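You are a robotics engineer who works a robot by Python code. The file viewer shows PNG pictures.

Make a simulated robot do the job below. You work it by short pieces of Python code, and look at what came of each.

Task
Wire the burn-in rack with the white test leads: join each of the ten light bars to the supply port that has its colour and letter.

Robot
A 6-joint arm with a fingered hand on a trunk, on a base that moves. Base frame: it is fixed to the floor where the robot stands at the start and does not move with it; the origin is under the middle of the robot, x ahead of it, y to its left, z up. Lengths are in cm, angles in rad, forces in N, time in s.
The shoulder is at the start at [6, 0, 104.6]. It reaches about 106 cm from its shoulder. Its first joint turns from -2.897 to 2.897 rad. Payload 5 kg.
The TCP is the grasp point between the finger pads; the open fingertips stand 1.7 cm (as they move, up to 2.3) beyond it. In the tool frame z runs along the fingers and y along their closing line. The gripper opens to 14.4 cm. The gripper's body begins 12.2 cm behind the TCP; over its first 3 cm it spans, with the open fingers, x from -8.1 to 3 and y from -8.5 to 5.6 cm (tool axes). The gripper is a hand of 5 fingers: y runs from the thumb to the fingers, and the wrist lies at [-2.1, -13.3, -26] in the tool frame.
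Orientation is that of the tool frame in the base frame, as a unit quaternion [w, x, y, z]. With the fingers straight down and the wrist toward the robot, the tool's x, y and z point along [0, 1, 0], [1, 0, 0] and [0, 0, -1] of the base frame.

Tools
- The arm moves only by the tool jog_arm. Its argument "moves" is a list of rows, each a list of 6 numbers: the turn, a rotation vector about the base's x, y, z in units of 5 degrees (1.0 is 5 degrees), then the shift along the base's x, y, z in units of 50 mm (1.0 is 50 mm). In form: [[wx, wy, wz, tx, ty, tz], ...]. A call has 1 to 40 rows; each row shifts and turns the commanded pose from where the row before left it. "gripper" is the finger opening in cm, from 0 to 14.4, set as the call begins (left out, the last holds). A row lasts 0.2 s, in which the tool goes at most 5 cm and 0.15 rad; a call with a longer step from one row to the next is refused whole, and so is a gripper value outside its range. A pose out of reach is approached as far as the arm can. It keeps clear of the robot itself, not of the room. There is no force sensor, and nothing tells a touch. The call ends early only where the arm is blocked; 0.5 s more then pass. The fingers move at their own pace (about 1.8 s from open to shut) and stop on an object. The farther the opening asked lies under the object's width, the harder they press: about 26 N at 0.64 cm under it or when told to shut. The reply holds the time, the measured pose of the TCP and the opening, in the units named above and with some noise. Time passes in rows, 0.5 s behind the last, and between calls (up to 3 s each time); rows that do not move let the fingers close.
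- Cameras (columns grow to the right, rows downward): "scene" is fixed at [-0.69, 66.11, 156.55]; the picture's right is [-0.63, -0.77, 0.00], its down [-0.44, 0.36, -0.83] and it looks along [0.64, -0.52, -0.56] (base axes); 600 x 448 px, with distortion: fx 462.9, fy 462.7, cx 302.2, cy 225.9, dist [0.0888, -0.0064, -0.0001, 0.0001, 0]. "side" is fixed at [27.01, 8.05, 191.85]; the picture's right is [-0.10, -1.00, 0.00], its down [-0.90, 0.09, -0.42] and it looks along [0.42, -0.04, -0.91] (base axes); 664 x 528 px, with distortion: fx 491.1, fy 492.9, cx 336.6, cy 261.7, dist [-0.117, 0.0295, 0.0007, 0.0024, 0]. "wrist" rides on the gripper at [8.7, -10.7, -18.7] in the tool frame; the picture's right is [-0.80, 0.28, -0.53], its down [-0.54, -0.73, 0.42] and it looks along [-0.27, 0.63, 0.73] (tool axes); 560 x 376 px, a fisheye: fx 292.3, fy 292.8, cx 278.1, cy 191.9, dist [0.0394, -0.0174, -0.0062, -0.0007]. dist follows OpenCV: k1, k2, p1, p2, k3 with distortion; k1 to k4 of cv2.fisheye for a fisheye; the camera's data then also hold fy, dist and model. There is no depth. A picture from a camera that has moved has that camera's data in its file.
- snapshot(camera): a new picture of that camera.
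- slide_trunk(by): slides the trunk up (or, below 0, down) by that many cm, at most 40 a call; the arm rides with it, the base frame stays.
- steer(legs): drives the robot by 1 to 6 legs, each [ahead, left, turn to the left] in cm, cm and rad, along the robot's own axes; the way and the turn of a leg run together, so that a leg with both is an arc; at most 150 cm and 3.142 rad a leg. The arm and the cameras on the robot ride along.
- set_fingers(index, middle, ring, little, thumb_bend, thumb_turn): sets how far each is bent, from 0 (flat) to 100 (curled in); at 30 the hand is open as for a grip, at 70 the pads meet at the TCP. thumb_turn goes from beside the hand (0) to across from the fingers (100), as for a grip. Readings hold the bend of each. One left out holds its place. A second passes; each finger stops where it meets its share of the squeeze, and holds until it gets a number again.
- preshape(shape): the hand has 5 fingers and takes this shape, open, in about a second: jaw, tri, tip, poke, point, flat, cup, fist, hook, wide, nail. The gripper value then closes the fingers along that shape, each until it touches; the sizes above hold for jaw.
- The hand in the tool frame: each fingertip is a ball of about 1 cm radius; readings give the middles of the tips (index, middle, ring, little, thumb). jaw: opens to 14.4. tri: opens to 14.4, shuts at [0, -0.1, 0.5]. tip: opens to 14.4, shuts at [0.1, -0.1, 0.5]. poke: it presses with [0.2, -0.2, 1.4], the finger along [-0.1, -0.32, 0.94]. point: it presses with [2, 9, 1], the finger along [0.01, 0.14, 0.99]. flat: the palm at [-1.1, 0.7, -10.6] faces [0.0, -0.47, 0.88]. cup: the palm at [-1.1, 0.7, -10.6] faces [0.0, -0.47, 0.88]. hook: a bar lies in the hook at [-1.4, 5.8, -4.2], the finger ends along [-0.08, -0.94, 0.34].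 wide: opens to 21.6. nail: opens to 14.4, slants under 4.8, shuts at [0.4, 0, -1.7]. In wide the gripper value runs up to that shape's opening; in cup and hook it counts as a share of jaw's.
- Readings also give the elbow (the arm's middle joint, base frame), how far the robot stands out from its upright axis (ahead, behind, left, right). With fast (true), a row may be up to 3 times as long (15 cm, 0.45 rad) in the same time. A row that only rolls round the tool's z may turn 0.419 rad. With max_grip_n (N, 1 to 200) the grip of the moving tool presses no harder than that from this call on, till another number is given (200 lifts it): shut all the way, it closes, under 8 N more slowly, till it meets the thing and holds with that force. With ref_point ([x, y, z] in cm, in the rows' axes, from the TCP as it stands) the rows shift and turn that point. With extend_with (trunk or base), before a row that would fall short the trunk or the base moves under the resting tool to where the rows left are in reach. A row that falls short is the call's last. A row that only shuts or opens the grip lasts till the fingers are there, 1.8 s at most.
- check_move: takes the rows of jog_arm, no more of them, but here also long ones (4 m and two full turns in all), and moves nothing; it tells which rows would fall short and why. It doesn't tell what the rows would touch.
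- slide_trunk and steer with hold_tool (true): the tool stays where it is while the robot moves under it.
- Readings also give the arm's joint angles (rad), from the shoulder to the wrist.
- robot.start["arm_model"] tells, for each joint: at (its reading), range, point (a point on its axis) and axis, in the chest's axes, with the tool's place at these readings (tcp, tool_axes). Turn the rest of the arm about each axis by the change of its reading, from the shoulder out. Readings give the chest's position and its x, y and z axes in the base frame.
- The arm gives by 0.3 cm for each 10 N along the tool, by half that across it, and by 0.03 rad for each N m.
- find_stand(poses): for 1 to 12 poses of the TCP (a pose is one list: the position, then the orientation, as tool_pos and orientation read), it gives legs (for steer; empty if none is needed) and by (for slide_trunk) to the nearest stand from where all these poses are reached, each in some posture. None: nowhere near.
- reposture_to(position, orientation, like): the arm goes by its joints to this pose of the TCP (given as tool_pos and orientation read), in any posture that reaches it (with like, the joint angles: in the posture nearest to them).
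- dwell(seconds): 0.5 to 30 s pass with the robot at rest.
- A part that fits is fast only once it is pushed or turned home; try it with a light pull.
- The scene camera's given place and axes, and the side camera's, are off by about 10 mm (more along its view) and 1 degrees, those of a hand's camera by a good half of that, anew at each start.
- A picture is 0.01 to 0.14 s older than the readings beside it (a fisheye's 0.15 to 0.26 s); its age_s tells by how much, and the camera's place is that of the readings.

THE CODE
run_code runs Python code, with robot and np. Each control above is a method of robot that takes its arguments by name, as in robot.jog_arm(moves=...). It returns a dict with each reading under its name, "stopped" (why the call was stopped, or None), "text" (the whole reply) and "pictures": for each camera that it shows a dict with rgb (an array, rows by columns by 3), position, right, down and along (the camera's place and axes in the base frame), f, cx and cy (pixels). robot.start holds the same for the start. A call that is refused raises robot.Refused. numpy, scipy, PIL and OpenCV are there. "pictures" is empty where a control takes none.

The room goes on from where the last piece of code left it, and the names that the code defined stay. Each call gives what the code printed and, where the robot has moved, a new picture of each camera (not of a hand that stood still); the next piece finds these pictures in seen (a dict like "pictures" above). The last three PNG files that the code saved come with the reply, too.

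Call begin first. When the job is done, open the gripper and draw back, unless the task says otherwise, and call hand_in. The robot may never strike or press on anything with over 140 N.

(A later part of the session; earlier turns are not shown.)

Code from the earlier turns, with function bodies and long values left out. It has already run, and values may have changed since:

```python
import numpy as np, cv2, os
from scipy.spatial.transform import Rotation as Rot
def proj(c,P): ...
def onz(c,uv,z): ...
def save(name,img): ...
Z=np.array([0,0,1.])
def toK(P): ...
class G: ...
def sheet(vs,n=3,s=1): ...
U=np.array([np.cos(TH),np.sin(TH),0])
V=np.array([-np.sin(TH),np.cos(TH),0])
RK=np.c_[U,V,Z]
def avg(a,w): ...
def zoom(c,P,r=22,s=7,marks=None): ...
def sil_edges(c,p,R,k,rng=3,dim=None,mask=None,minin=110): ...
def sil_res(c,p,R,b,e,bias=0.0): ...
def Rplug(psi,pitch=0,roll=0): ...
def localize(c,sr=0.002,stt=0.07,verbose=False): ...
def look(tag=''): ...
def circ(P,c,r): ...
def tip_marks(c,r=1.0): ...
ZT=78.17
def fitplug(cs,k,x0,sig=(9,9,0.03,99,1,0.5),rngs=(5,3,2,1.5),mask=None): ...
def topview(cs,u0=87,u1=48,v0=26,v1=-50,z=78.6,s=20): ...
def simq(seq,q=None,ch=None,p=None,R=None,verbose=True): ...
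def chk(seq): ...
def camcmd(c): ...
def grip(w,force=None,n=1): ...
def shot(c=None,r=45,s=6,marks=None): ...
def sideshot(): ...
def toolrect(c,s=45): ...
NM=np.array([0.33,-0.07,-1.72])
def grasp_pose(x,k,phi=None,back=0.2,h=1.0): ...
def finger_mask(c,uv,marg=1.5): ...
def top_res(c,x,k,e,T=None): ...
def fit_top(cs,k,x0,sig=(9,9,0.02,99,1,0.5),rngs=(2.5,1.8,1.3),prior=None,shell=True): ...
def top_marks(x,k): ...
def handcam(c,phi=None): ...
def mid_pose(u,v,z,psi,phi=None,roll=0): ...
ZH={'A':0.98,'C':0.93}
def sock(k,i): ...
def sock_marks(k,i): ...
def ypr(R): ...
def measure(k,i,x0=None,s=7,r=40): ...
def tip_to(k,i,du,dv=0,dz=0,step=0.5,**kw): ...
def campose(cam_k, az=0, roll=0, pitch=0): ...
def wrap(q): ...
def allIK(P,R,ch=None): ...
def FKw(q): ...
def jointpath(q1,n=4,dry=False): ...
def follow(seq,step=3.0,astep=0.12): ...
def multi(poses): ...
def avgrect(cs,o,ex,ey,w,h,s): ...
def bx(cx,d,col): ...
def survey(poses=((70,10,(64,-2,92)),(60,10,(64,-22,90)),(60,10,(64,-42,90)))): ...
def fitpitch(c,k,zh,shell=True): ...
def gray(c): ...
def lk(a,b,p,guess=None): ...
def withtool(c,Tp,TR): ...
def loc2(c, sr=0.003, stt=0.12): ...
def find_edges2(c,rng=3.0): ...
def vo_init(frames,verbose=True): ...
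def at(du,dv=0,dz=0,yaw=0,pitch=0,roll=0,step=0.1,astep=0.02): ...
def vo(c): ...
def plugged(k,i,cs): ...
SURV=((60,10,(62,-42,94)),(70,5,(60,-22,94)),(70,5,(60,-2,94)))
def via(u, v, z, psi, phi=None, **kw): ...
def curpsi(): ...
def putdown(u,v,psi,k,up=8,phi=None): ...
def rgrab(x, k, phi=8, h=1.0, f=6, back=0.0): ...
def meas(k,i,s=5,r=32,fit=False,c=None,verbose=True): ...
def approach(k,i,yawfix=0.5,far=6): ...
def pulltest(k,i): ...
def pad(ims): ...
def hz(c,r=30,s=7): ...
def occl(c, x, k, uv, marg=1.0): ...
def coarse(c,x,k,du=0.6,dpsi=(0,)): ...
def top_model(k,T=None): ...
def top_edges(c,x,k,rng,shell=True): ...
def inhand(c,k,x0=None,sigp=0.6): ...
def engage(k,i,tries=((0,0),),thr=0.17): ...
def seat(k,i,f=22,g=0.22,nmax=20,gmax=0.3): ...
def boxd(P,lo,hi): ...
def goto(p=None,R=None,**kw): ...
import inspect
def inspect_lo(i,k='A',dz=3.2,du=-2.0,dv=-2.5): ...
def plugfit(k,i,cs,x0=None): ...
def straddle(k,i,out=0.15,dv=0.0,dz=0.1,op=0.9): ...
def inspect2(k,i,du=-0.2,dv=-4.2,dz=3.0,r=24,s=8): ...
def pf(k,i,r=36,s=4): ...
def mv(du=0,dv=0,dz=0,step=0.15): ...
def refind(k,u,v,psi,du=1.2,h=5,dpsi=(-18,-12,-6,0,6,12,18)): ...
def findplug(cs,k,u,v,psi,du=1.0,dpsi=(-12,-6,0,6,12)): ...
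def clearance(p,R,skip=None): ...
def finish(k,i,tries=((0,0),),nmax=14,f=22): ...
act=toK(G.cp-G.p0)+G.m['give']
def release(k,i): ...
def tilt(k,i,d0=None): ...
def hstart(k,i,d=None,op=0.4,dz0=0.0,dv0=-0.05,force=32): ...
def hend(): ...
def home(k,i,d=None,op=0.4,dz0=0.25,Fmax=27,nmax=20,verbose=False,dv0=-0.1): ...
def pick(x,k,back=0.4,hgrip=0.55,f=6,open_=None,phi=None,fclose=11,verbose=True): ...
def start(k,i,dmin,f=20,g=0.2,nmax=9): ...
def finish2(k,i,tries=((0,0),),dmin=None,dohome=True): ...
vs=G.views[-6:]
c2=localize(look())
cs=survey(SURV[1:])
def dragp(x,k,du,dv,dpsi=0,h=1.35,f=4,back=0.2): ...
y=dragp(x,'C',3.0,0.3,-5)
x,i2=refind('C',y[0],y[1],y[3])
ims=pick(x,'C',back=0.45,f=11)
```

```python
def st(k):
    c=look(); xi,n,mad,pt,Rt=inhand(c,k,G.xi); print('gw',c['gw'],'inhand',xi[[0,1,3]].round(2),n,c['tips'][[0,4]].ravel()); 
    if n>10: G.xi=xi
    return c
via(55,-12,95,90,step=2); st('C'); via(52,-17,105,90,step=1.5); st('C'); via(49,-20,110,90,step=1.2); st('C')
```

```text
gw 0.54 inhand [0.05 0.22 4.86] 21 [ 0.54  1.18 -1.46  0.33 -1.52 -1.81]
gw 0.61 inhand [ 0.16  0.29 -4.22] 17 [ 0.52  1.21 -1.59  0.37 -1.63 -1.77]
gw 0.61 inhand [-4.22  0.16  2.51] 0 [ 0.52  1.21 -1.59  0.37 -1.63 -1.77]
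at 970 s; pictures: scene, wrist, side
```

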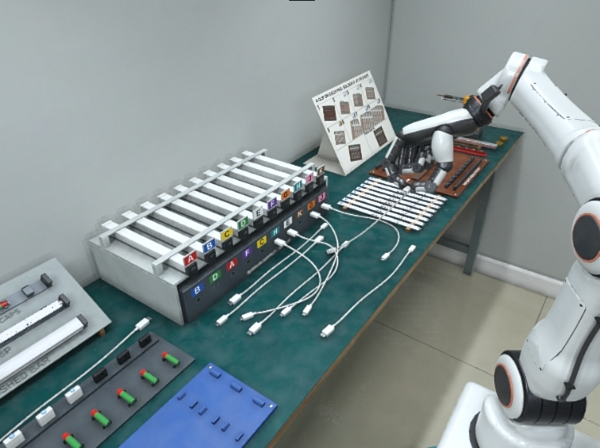

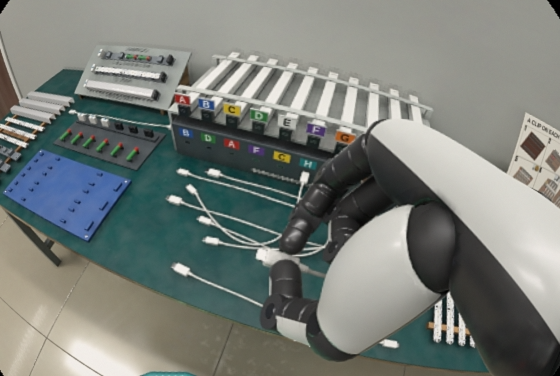

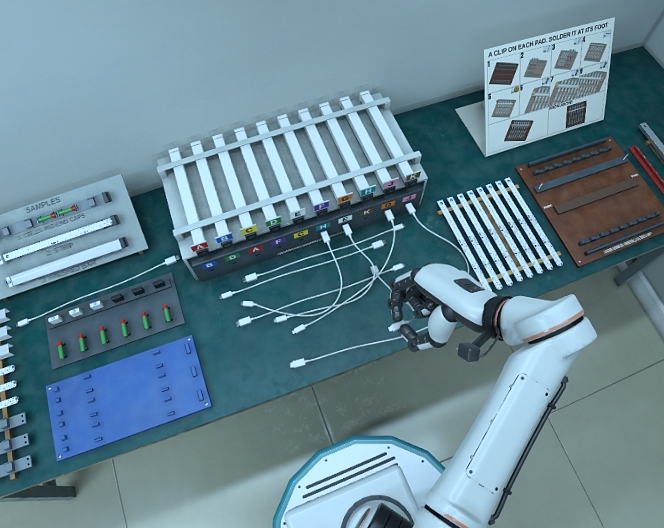

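```python
via(45,-17,111,90,step=1.0); robot.dwell(seconds=0.7)
def side(u=68,v=-20,r=70,s=6):
    c=robot.snapshot(camera='side')['pictures']['side']; return c
c=side(); c2=robot.snapshot(camera='scene')['pictures']['scene']
save('a.png',np.hstack([cv2.resize(c['rgb'][210:370,300:460],None,fx=4,fy=4,interpolation=cv2.INTER_CUBIC),cv2.resize(c2['rgb'][180:340,270:430],None,fx=4,fy=4,interpolation=cv2.INTER_CUBIC)]))
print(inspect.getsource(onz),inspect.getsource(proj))
```

```text
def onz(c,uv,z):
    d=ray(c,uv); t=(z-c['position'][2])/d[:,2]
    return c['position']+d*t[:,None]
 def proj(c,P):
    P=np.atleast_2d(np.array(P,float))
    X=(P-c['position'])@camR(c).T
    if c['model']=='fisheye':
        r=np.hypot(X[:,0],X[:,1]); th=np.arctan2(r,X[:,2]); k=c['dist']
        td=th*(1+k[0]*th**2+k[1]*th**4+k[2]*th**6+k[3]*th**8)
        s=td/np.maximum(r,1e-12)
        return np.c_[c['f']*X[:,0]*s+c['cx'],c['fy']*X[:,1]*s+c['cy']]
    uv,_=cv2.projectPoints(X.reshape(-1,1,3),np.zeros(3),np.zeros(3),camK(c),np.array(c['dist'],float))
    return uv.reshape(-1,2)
at 973 s; pictures: scene, wrist, side, a.png
```

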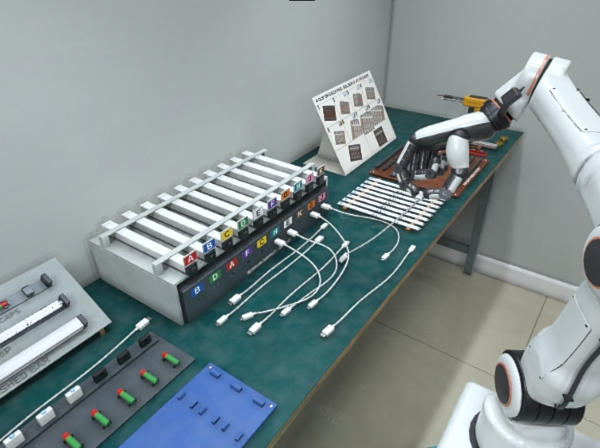

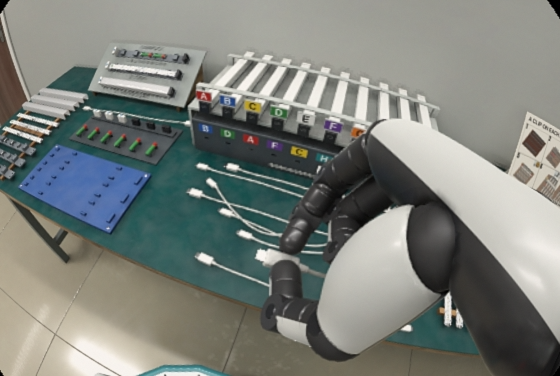

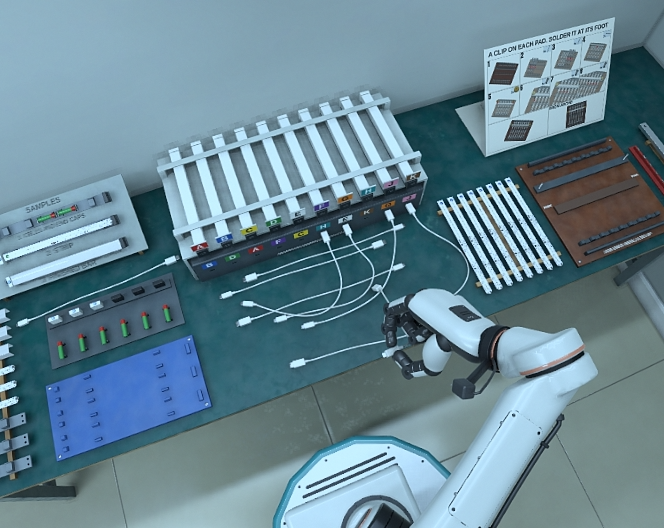

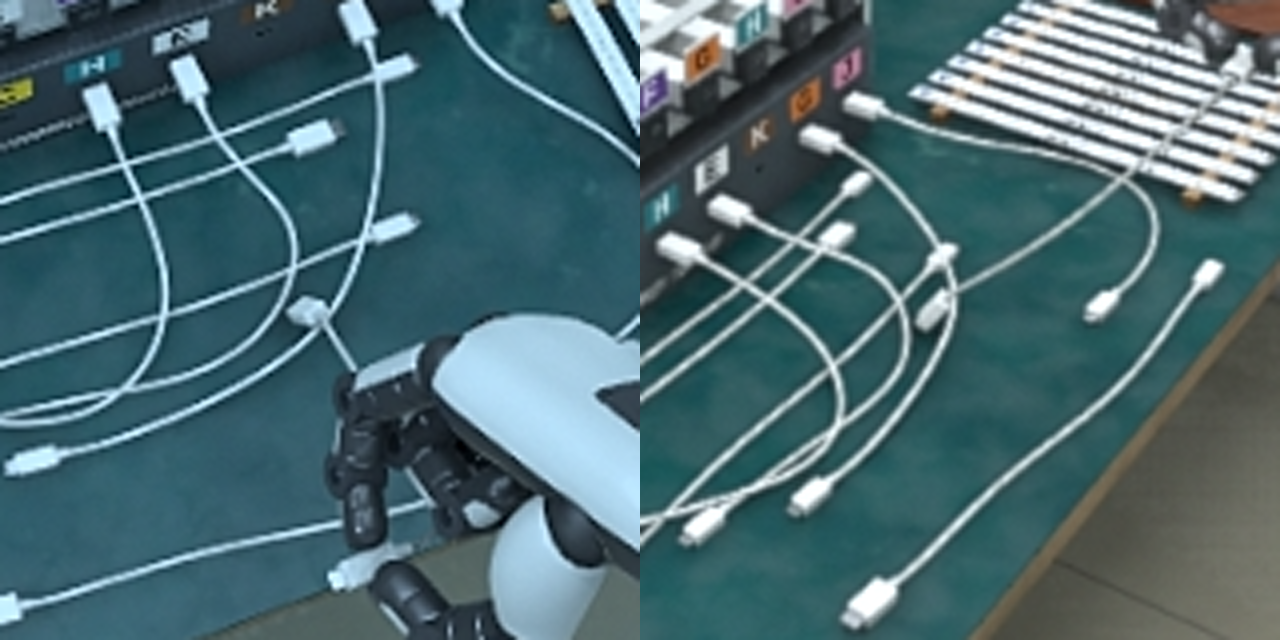

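```python
def fix(crop1=(210,370,300,460),crop2=(180,340,270,430)):
    c=robot.snapshot(camera='side')['pictures']['side']; c2=robot.snapshot(camera='scene')['pictures']['scene']; G.sc=(c,c2)
    a,b=crop1,crop2
    return np.hstack([cv2.resize(c['rgb'][a[0]:a[1],a[2]:a[3]],(640,640),interpolation=cv2.INTER_CUBIC),cv2.resize(c2['rgb'][b[0]:b[1],b[2]:b[3]],(640,640),interpolation=cv2.INTER_CUBIC)])
via(57,-19,115,90,step=1.5); via(60,-19,119.5,90,step=1.0); via(59,-19,119.5,90,step=0.5); robot.dwell(seconds=2)
save('a.png',fix())
```

```text
at 980 s; pictures: scene, wrist, side, a.png
```

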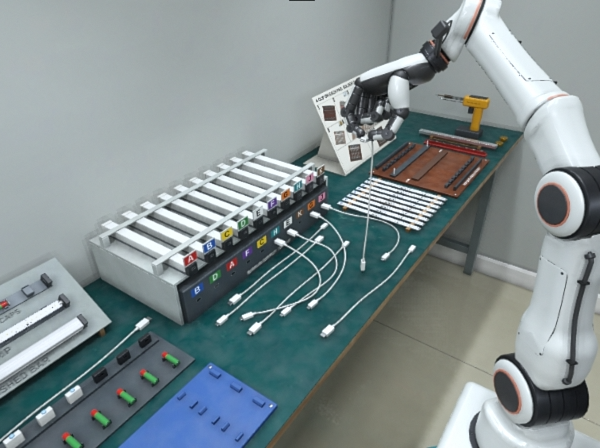

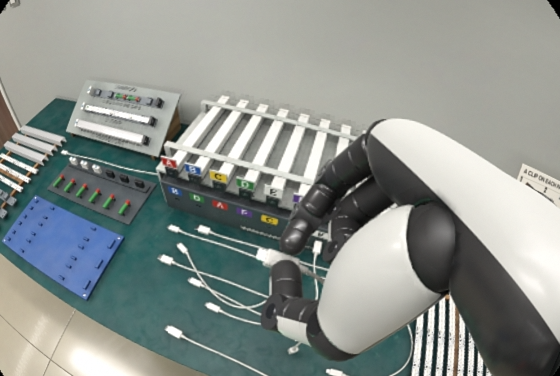

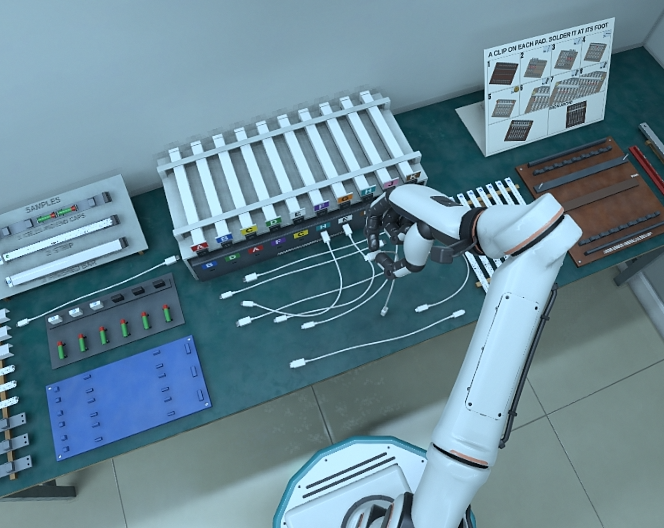

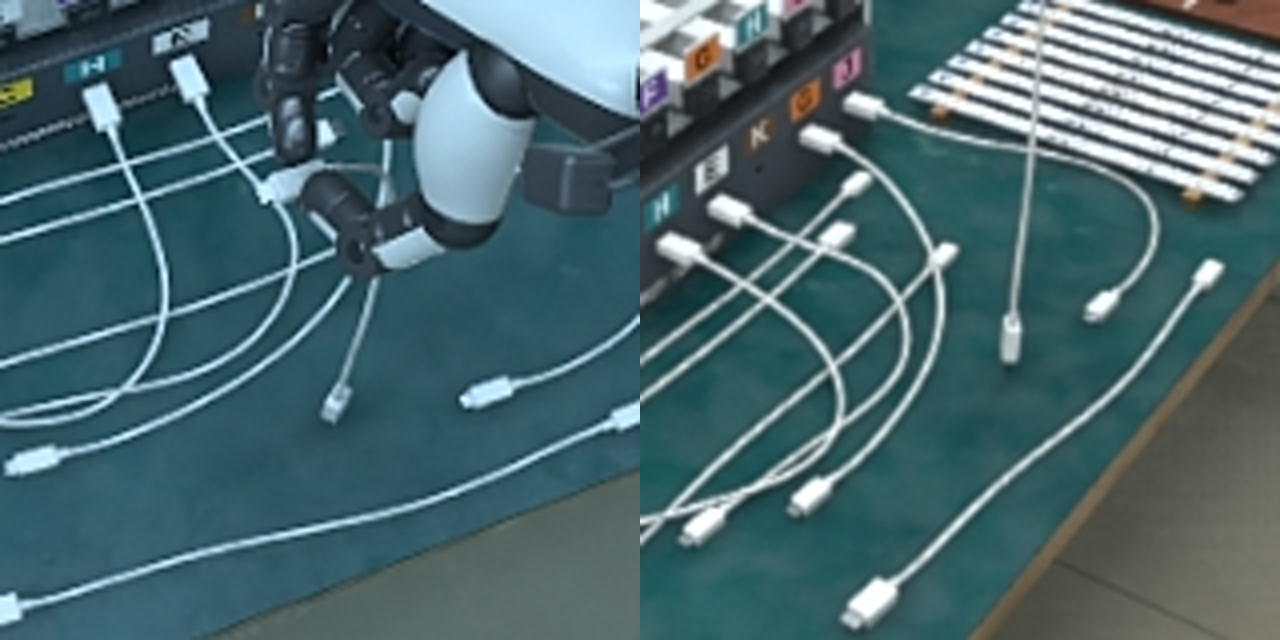

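```python
via(58.5,-20.5,119.5,90,step=0.7); robot.dwell(seconds=1)
via(58.5,-20.5,118,90,step=0.6); via(58.5,-13,114,90,step=1.2); via(58.7,-2,103,90,step=1.5); via(59,9,89,90,step=1.5); via(59,14,82,90,step=1.5); st('C')
save('a.png',fix((210,410,220,420),(180,380,250,450)))
```

```text
gw 0.56 inhand [ 0.1   0.34 -1.94] 23 [ 0.53  1.16 -1.58  0.39 -1.55 -1.7 ]
at 993 s; pictures: scene, wrist, side, a.png
```

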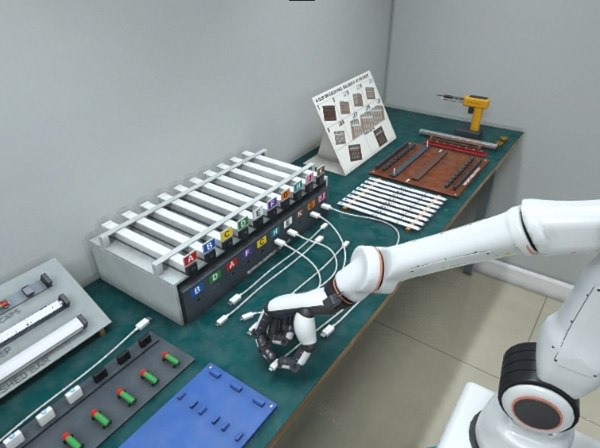

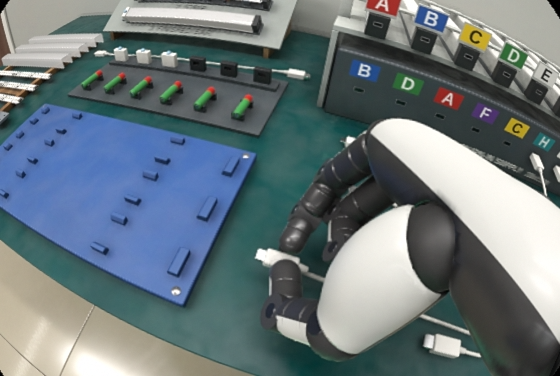

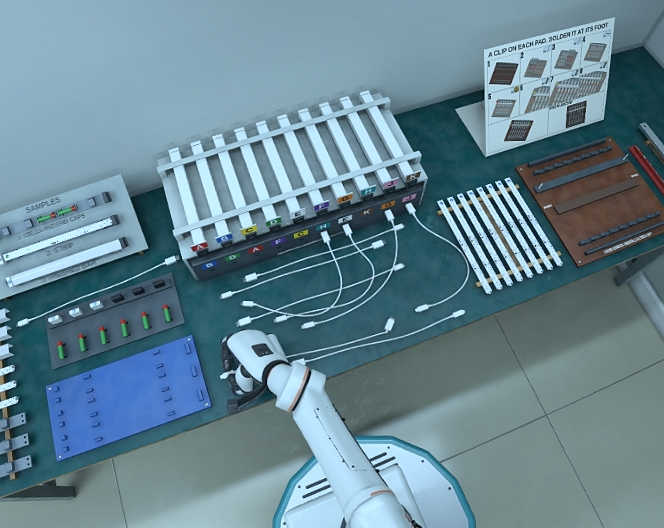

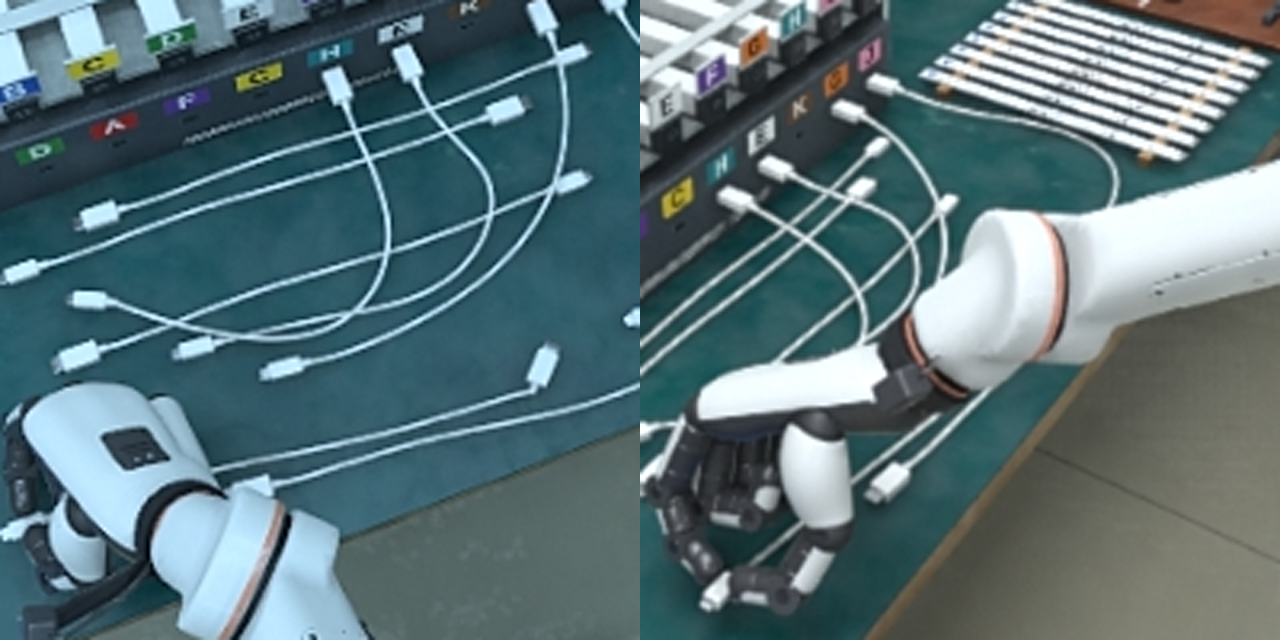

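```python
putdown(59,14,90,'C',up=6)
cs=survey(SURV[::-1]); G.cs=cs
save('b.png',topview(cs,u0=87,u1=48,v0=22,v1=-50,s=16))
```

```text
at 1003 s; pictures: scene, wrist, side, b.png
```

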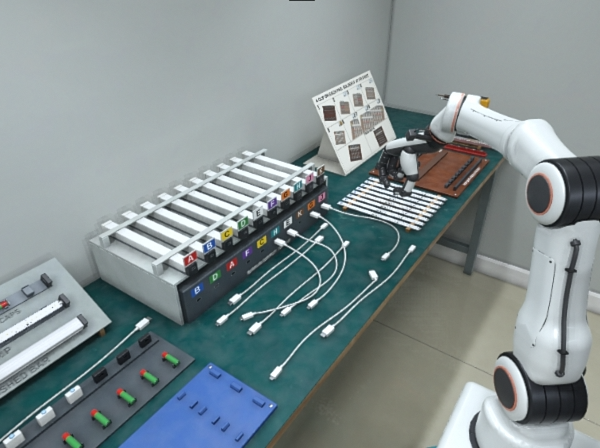

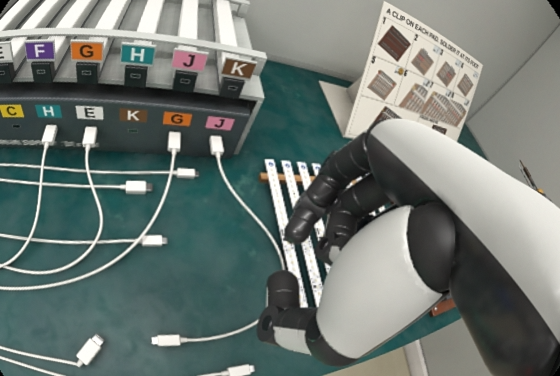

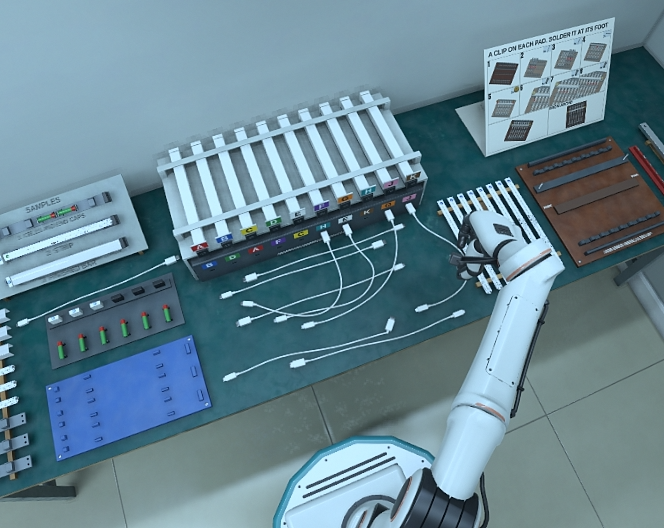

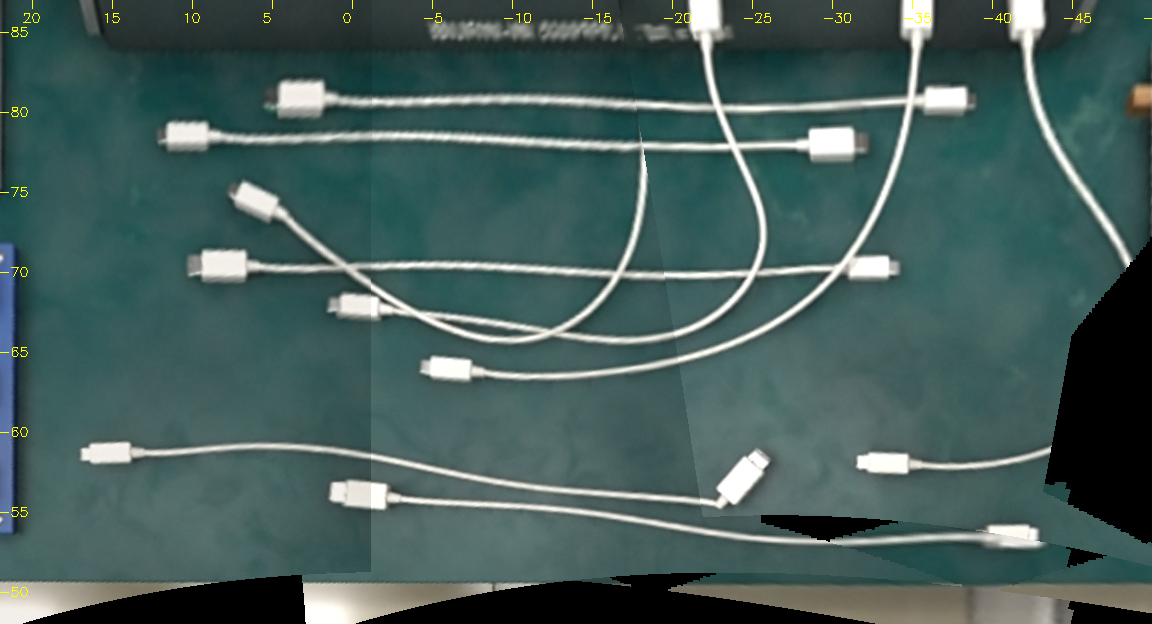

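```python
ZH['A']=1.09
x=findplug(G.cs,'A',57.0,-24.3,-45)
via(60,-30,90,0)
ims=pick(x,'A',back=0.5,f=11)
via(61,-40,81.5,-70,step=2); st('A'); via(69,-42.5,82,-55,step=1.5); st('A'); via(66.5,-40.5,80.3,-48,step=1.5); st('A')
for f in (11,16,16,22,22):
    grip(0,f,8); ims.append(hz(st('A'),32,5))
save('a.png',sheet(pad(ims),4))
```

```text
plug A [ 56.95 -24.31  78.63 -41.51   0.27  -0.17] 89 0.19
refit [ 0.26 -0.42 -0.    0.34  0.03  0.49] 47 0.36
 down gw 2.00 h 0.83 inhand [-0.06 -0.03 -1.4 ] 35 [ 0.4   1.88 -1.63  0.44 -2.01 -1.97]
 shut gw 1.48 h 0.78 inhand [-0.07 -0.02 -0.04] 27 [ 0.51  1.52 -1.68  0.37 -1.66 -1.94]
 wait gw 1.34 h 0.81 inhand [-0.05 -0.01 -0.62] 29 [ 0.51  1.52 -1.68  0.48 -1.72 -1.91]
 up.2 gw 1.29 h 0.83 inhand [-0.05  0.   -0.64] 27 [ 0.51  1.52 -1.68  0.41 -1.73 -1.87]
 up.4 gw 1.23 h 0.82 inhand [-0.04  0.   -0.43] 27 [ 0.51  1.52 -1.68  0.41 -1.73 -1.87]
 up1.2 gw 1.11 h 1.60 inhand [-0.05  0.07 -0.32] 24 [ 0.33  1.48 -1.59  0.3  -1.69 -1.73]
 lift gw 1.11 h 2.99 inhand [-0.06  0.09  0.3 ] 24 [ 0.33  1.48 -1.59  0.3  -1.69 -1.73]
gw 1.0 inhand [-0.01  0.09 -0.23] 29 [ 0.52  1.49 -1.62  0.33 -1.66 -1.74]
gw 1.0 inhand [-0.01  0.09 -0.29] 27 [ 0.52  1.49 -1.62  0.33 -1.66 -1.74]
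gw 1.0 inhand [-0.    0.07 -0.22] 30 [ 0.52  1.49 -1.62  0.33 -1.66 -1.74]
gw 1.04 inhand [-0.01  0.09 -0.13] 25 [ 0.39  1.48 -1.59  0.33 -1.66 -1.74]
gw 0.96 inhand [-0.01  0.1   0.96] 25 [ 0.41  1.55 -1.53  0.33 -1.66 -1.74]
gw 0.96 inhand [-0.01  0.1   0.96] 27 [ 0.41  1.55 -1.53  0.33 -1.66 -1.74]
gw 0.96 inhand [ 0.04  0.08 -0.24] 26 [ 0.57  1.49 -1.6   0.42 -1.62 -1.8 ]
gw 0.96 inhand [ 0.05  0.08 -0.23] 24 [ 0.57  1.49 -1.6   0.42 -1.62 -1.8 ]
at 1031 s; pictures: scene, wrist, side, a.png
```

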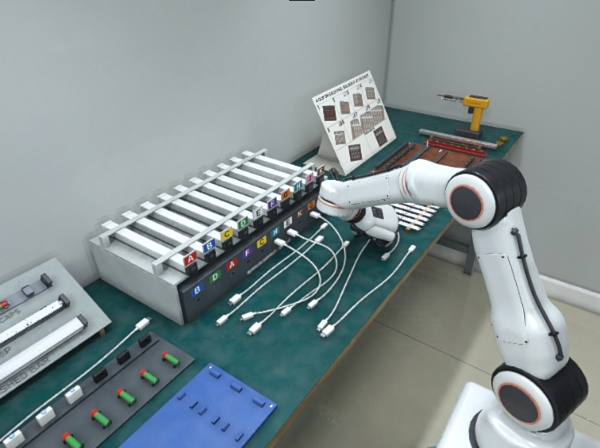

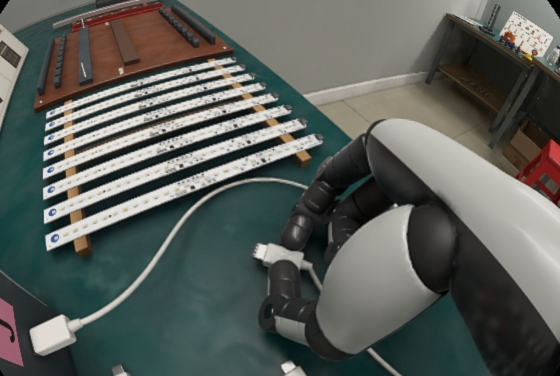

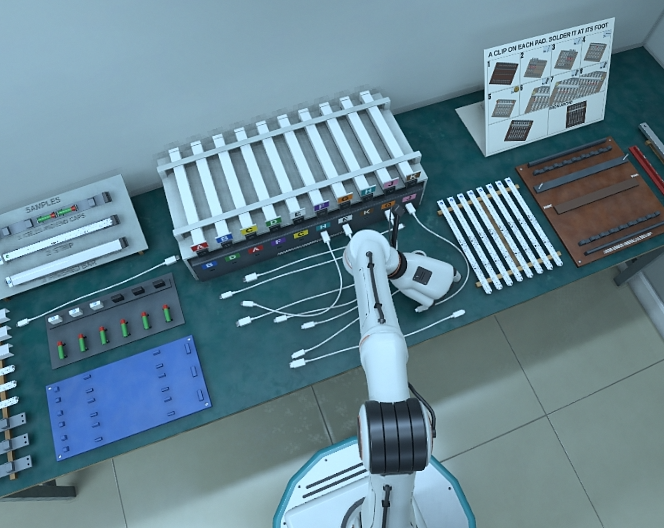

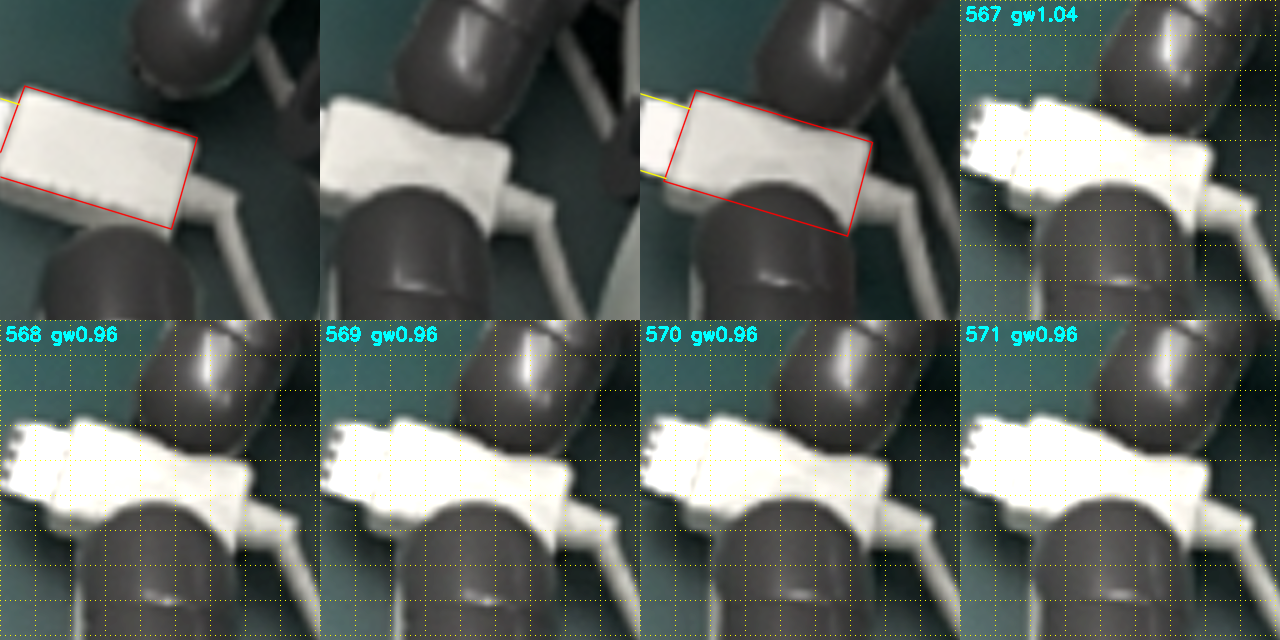

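```python
ZH['A']=1.12; grip(0,16,1)
via(70,-38,84,-30,step=1.5); via(73.5,-30,85,-3,step=1.5)
G.skip=None
ims=[approach('A',7)]; ims.append(hz(G.views[-1],32,5)); print(G.views[-1]['tips'][[0,4]].ravel(),clearance(G.p0+0.4*U,G.R0))
for du in (-0.5,-0.4):
    at(du); ims.append(meas('A',7,fit=True))
save('a.png',sheet(pad(ims),4))
```

```text
inhand [-0.01  0.15  1.12  0.42  0.03  0.13] 30 0.29 gw 0.93
vo 81 off [-0.39  0.31 -0.18] [-0.3  -0.15 -0.37]
 cmd [-0.5 -0.   0. ] give [-0.01  0.04  0.01] 81 | hand [-0.    0.25  0.13] 32 | tip [-0.9   0.43 -0.16]
[ 0.4   1.52 -1.52  0.42 -1.7  -1.87] (np.float64(-0.19147566916524994), 'A8')
 cmd [-0.5 -0.   0. ] give [-0.05  0.12 -0.  ] 76 | hand [-0.    0.25  0.14] 30 | tip [-0.54  0.1  -0.01]
 cmd [-0.4  0.   0. ] give [ 0.01 -0.    0.04] 74 | hand [-0.    0.25  0.13] 27 | tip [-0.38 -0.02  0.03]
at 1044 s; pictures: scene, wrist, side, a.png
```

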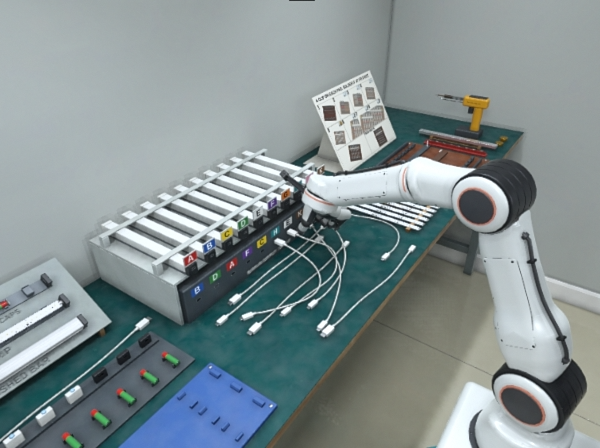

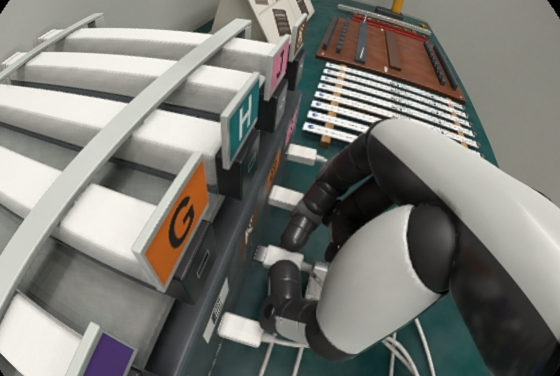

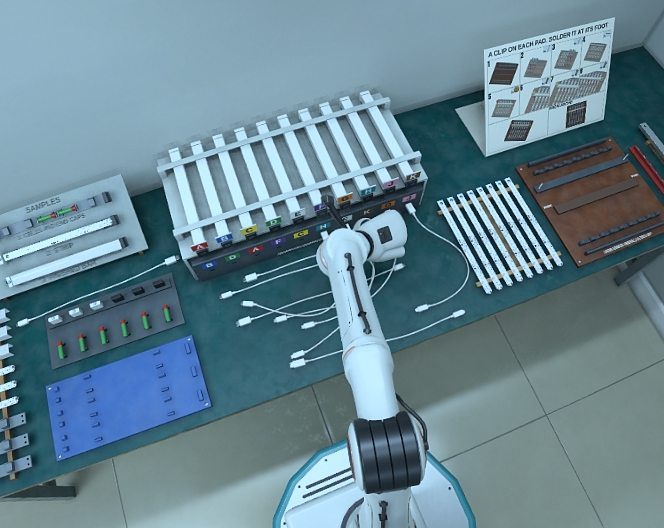

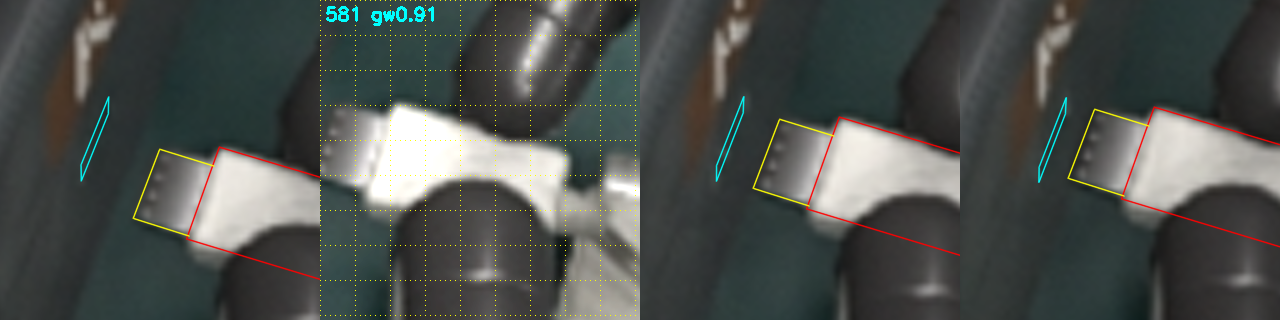

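```python
ids=[571,572,573,575,577,579,581,len(G.views)-1]
def hz2(c,r=30,s=6):
    hc=handcam(c); im=zoom(hc,hc['TR']@NM+0.8*U,r,s).copy(); cv2.putText(im,'%d gw%.2f'%(c['id'],c['gw']),(5,20),0,0.6,(0,255,255),2)
    for a in range(0,2*r*s,30): im[a,::6]=(255,255,0); im[::6,a]=(255,255,0)
    return im
save('a.png',sheet([hz2(G.views[i]) for i in ids],4))
for i in ids:
    c=G.views[i]; print(i,c['gw'],inhand(c,'A',G.xi)[0].round(2),c['tips'][[0,4]].ravel())
```

```text
571 0.96 [ 0.05  0.09  1.12 -0.28 -0.03  0.33] [ 0.57  1.49 -1.6   0.42 -1.62 -1.8 ]
572 0.93 [ 0.    0.15  1.12  0.07 -0.01  0.13] [ 0.35  1.53 -1.64  0.35 -1.65 -1.78]
573 0.93 [-0.01  0.15  1.12  0.6   0.02  0.11] [ 0.35  1.53 -1.64  0.43 -1.69 -1.64]
575 0.94 [-0.01  0.16  1.12 -0.27  0.01 -0.01] [ 0.35  1.53 -1.64  0.44 -1.8  -1.87]
577 0.91 [-0.    0.27  1.12 -0.25 -0.01 -0.06] [ 0.4   1.52 -1.52  0.42 -1.7  -1.87]
579 0.91 [ 0.04  0.25  1.12  0.   -0.03 -0.07] [ 0.4   1.52 -1.52  0.42 -1.7  -1.87]
581 0.91 [-0.    0.25  1.12  0.13 -0.01 -0.08] [ 0.4   1.52 -1.52  0.42 -1.7  -1.87]
583 0.91 [-0.    0.25  1.12  0.13 -0.02 -0.01] [ 0.4   1.52 -1.52  0.42 -1.7  -1.87]
at 1044 s; pictures: a.png
```

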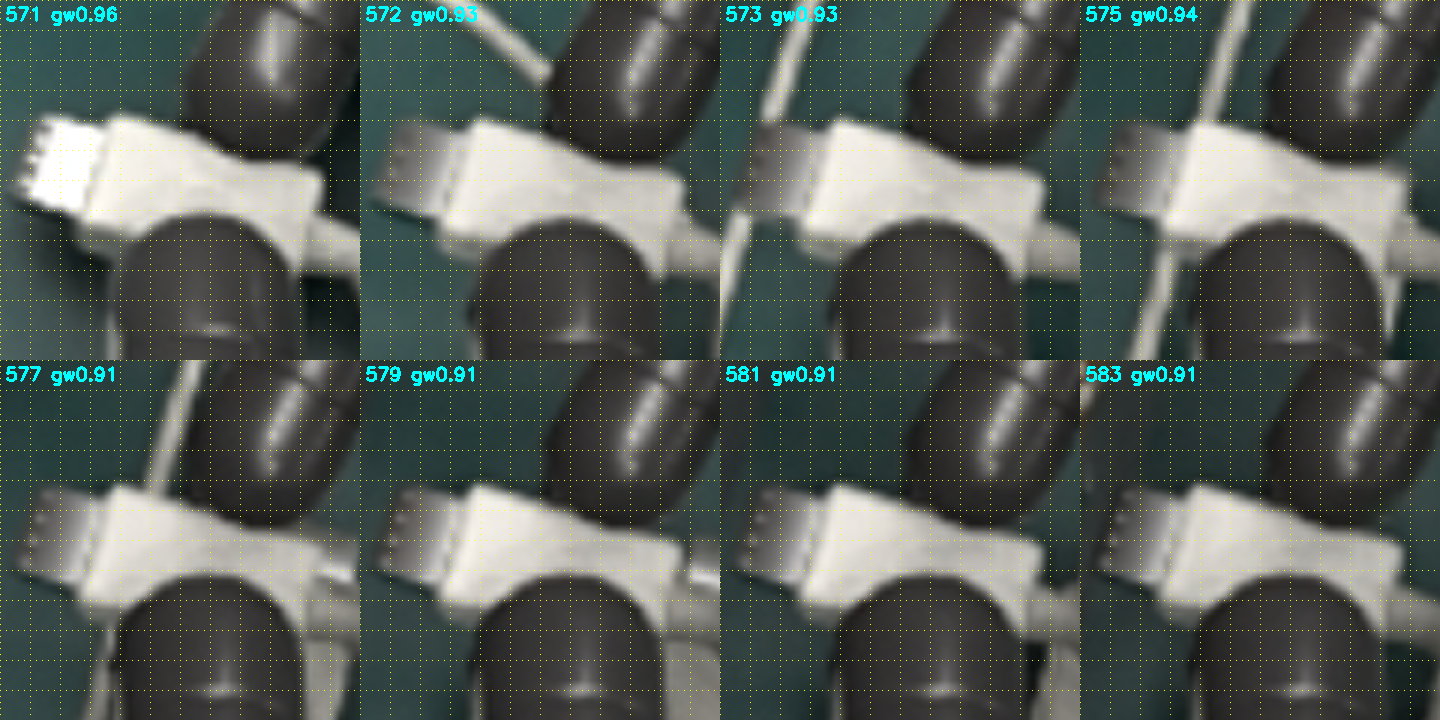

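```python
def rebase(roll=0,yaw=0,pitch=0):
    Rr=RK@Rot.from_euler('ZYX',[yaw,-pitch,roll],degrees=True).as_matrix()@RK.T
    G.p0=G.piv+Rr@(G.p0-G.piv); G.R0=Rr@G.R0
def engage(k,i,tries=((0,0),),thr=0.2):
    ims=[]
    for dv,dz in tries:
        print('try',dv,dz); at(-0.55,dv,dz)
        for du in (-0.4,-0.3,-0.25,-0.22):
            at(du,dv,dz); meas(k,i); e=G.m['off'][1:]-np.array([dv,dz])
            if G.m['n']<10: print('lost'); return False,ims
            G.p0=G.p0-RK@np.r_[0.7*(G.m['depth']-du),0.7*e]
            if np.abs(e).max()<0.04 and du>-0.35: break
        x0=G.m['x'].copy()
        for d in (-0.05,0.07,0.16,0.25,0.33,0.41):
            at(d,dv,dz-(0.04 if d>0.2 else 0)); im=meas(k,i); dx=G.m['x']-x0
            tipped=abs(dx[3])>4 or G.m['n']<10
            if d-G.m['depth']>0.26 or tipped or G.m['depth']>thr+0.05: break
        ims.append(im)
        if tipped: print('tipped',dx.round(2)); return False,ims
        if G.m['depth']>thr: G.p0=G.p0+dv*V+dz*Z; return True,ims
    return False,ims
rebase(roll=4); grip(0,12,1)
ok,b=engage('A',7,((0.14,0.16),))
save('a.png',sheet(pad(b+[hz2(G.views[-1],32,5)]),2))
```

```text
try 0.14 0.16
 cmd [-0.4   0.14  0.16] give [0.01 0.08 0.06] 59 | hand [-0.01  0.34 -1.23] 26 | tip [-0.38  0.21  0.18]
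 cmd [-0.3   0.14  0.16] give [ 0.01  0.05 -0.04] 58 | hand [-0.    0.34 -1.2 ] 26 | tip [-0.3   0.14  0.07]
 cmd [-0.25  0.14  0.16] give [ 0.05  0.08 -0.09] 57 | hand [-0.01  0.33 -1.17] 27 | tip [-0.21  0.16  0.09]
 cmd [-0.22  0.14  0.16] give [ 0.04  0.11 -0.14] 58 | hand [-0.01  0.33 -0.99] 26 | tip [-0.22  0.18  0.09]
 cmd [-0.05  0.14  0.16] give [-0.01  0.13 -0.04] 58 | hand [-0.01  0.33 -1.34] 29 | tip [-0.1   0.16  0.24]
 cmd [0.07 0.14 0.16] give [-0.05  0.1  -0.02] 58 | hand [ 0.03  0.24 -1.55] 25 | tip [0.01 0.03 0.25]
 cmd [0.16 0.14 0.16] give [-0.07  0.11 -0.  ] 56 | hand [ 0.02  0.24 -1.29] 23 | tip [0.07 0.04 0.26]
 cmd [0.25 0.14 0.12] give [-0.07  0.09  0.03] 55 | hand [-0.02  0.28 -1.43] 23 | tip [0.12 0.07 0.27]
 cmd [0.33 0.14 0.12] give [-0.11  0.1   0.03] 56 | hand [ 0.13  0.29 -1.7 ] 25 | tip [0.32 0.07 0.27]
at 1051 s; pictures: scene, wrist, side, a.png
```

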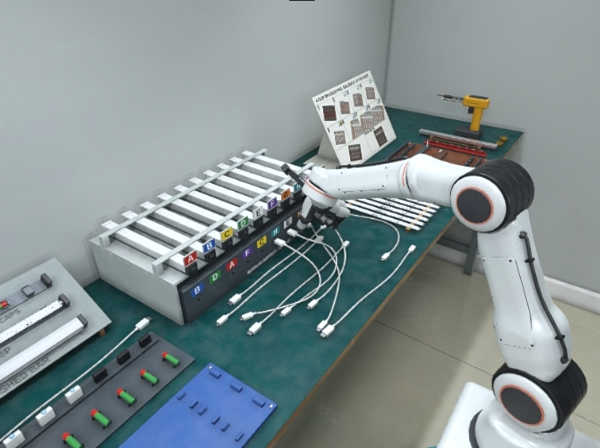

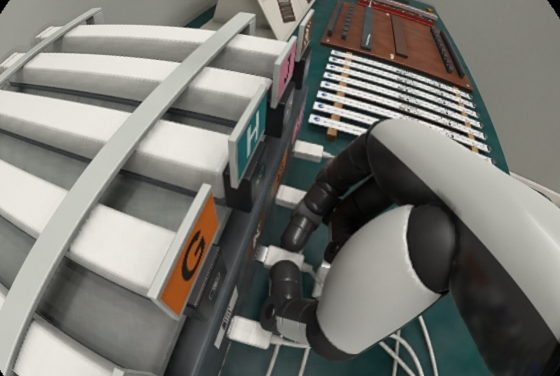

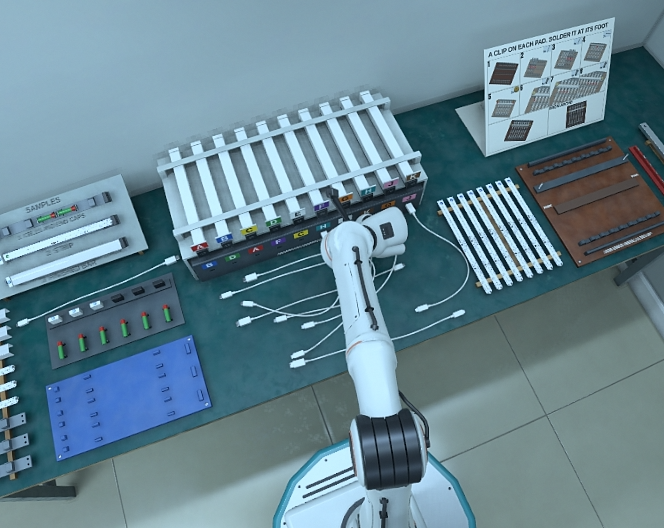

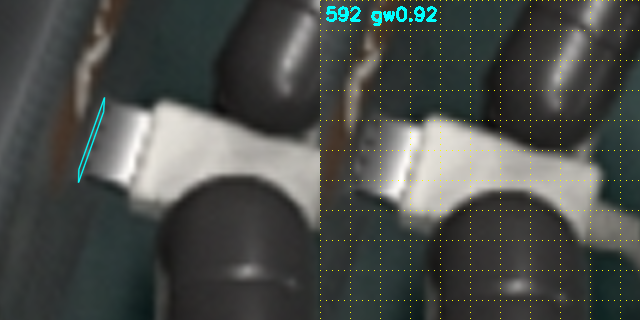

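```python
G.log=[]; G.m['depth']=0.2
d,b=start('A',7,0.55,f=18)
save('a.png',sheet(pad(b+[hz2(G.views[-1],32,5)]),2))
```

```text
cmd [ 0.42 -0.   -0.1 ] give [-0.12  0.07  0.03] 52 | hand [-0.06  0.32 -1.9 ] 23 | tip [0.21 0.06 0.21]
 cmd [ 0.53 -0.02 -0.05] give [-0.18  0.09 -0.06] 55 | hand [-0.08  0.31 -1.58] 23 | tip [0.23 0.07 0.16]
 cmd [ 0.6  -0.02 -0.26] give [-0.19  0.05  0.15] 53 | hand [-0.11  0.31 -0.57] 23 | tip [0.27 0.06 0.16]
t: 1054.6
tool_pos: [86.91, -6.96, 82.03]
orientation: [-0.059, 0.963, 0.112, 0.236]
grip_width: 0.83
shape: nail
bend: [74.0, 100.0, 100.0, 100.0, 53.0, 100.0]
fingertips: [[0.41, 1.46, -1.46], [-1.15, -0.35, -8.33], [-3.63, -0.61, -9.31], [-5.15, -0.75, -9.99], [0.26, -1.61, -1.75]]
joint angles: [0.253, 0.351, 0.0, 1.649, -0.995, 0.84, 1.803]
elbow: [31.04, -0.32, 118.65]
joints allow a turn about the tool's z of: [1.92, -0.698]
trunk travel left (down, up): [-27.5, 31.5]
robot x, y, heading: [9.57, -2.03, 0.287]
stands out: [73.9, 31.9, 31.9, 34.0]
chest position: [9.8, -2.24, 86.6]
chest axes: [[0.9599, 0.2802, -0.0006], [-0.2802, 0.9599, 0.0001], [0.0006, 0.0001, 1.0]]
Traceback (most recent call last):
  File "code114", line 6, in start
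    at(act[0]+gg,np.clip(0.6*act[1]+0.025*ya,-0.2,0.2)+w[0],np.clip(0.5*act[2],-0.12,0.1)-0.5*gg+w[1]); im=meas(k,i,verbose=G.verb); d=G.m['depth']
    ~~^^^^^^^^^^^^^^^^^^^^^^^^^^^^^^^^^^^^^^^^^^^^^^^^^^^^^^^^^^^^^^^^^^^^^^^^^^^^^^^^^^^^^^^^^^^^^^^^
  File "code58", line 4, in at
    goto(G.piv+Rr@(G.p0+du*U-G.piv)+dv*V+dz*Z,Rr@G.R0,step=step,astep=astep,check=False)
    ~~~~^^^^^^^^^^^^^^^^^^^^^^^^^^^^^^^^^^^^^^^^^^^^^^^^^^^^^^^^^^^^^^^^^^^^^^^^^^^^^^^^
  File "code76", line 19, in goto
    return _goto(p,R,**kw)
  File "code27", line 21, in goto
    print(r['text']); raise RuntimeError('off target %s %s'%(toK(e),ea))
                      ^^^^^^^^^^^^^^^^^^^^^^^^^^^^^^^^^^^^^^^^^^^^^^^^^^
RuntimeError: off target [-0.568  0.325 -0.274] [-0.009 -0.002 -0.011]
at 1055 s; pictures: scene, wrist, side
```

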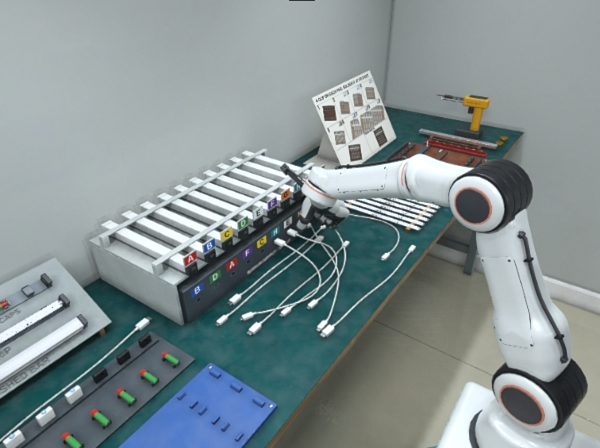

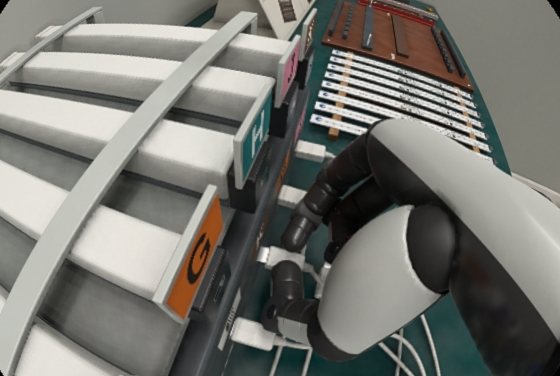

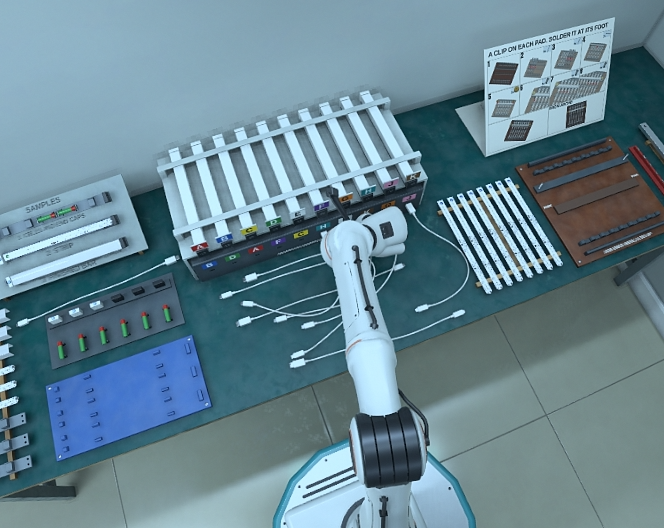

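```python
def at(du,dv=0,dz=0,yaw=0,pitch=0,roll=0,step=0.1,astep=0.02):
    Rr=RK@Rot.from_euler('ZYX',[yaw,-pitch,roll],degrees=True).as_matrix()@RK.T
    goto(G.piv+Rr@(G.p0+du*U-G.piv)+dv*V+dz*Z,Rr@G.R0,step=step,astep=astep,check=False,tol=1.3)
ims=[meas('A',7)]
for (dz,roll,pitch) in [(-0.1,2,0),(0.0,3,0),(0.05,3,-3),(-0.1,1,0)]:
    act=toK(G.cp-G.p0)+G.m['give'] if pitch==0 and roll==2 else act+np.array([G.m['depth']-dl,0,0]); dl=G.m['depth']
    at(act[0]+0.28,-0.02,dz,roll=roll,pitch=pitch); ims.append(meas('A',7))
    if G.m['depth']>0.48: break
save('a.png',sheet(pad(ims),5))
```

```text
cmd [ 0.68  0.07 -0.14] give [-0.24 -0.02  0.03] 50 | hand [-0.13  0.3  -0.72] 23 | tip [0.29 0.06 0.16]
 cmd [ 0.73  0.   -0.12] give [-0.15  0.14 -0.03] 47 | hand [-0.15  0.29 -2.85] 22 | tip [0.38 0.05 0.14]
 cmd [ 0.82  0.02 -0.02] give [-0.16  0.16 -0.05] 44 | hand [-0.21  0.32 -3.07] 19 | tip [0.41 0.08 0.21]
 cmd [0.81 0.02 0.09] give [-0.11  0.05  0.03] 29 | hand [-0.12  0.37 -1.18] 17 | tip [0.6  0.09 0.3 ]
at 1057 s; pictures: scene, wrist, side, a.png
```

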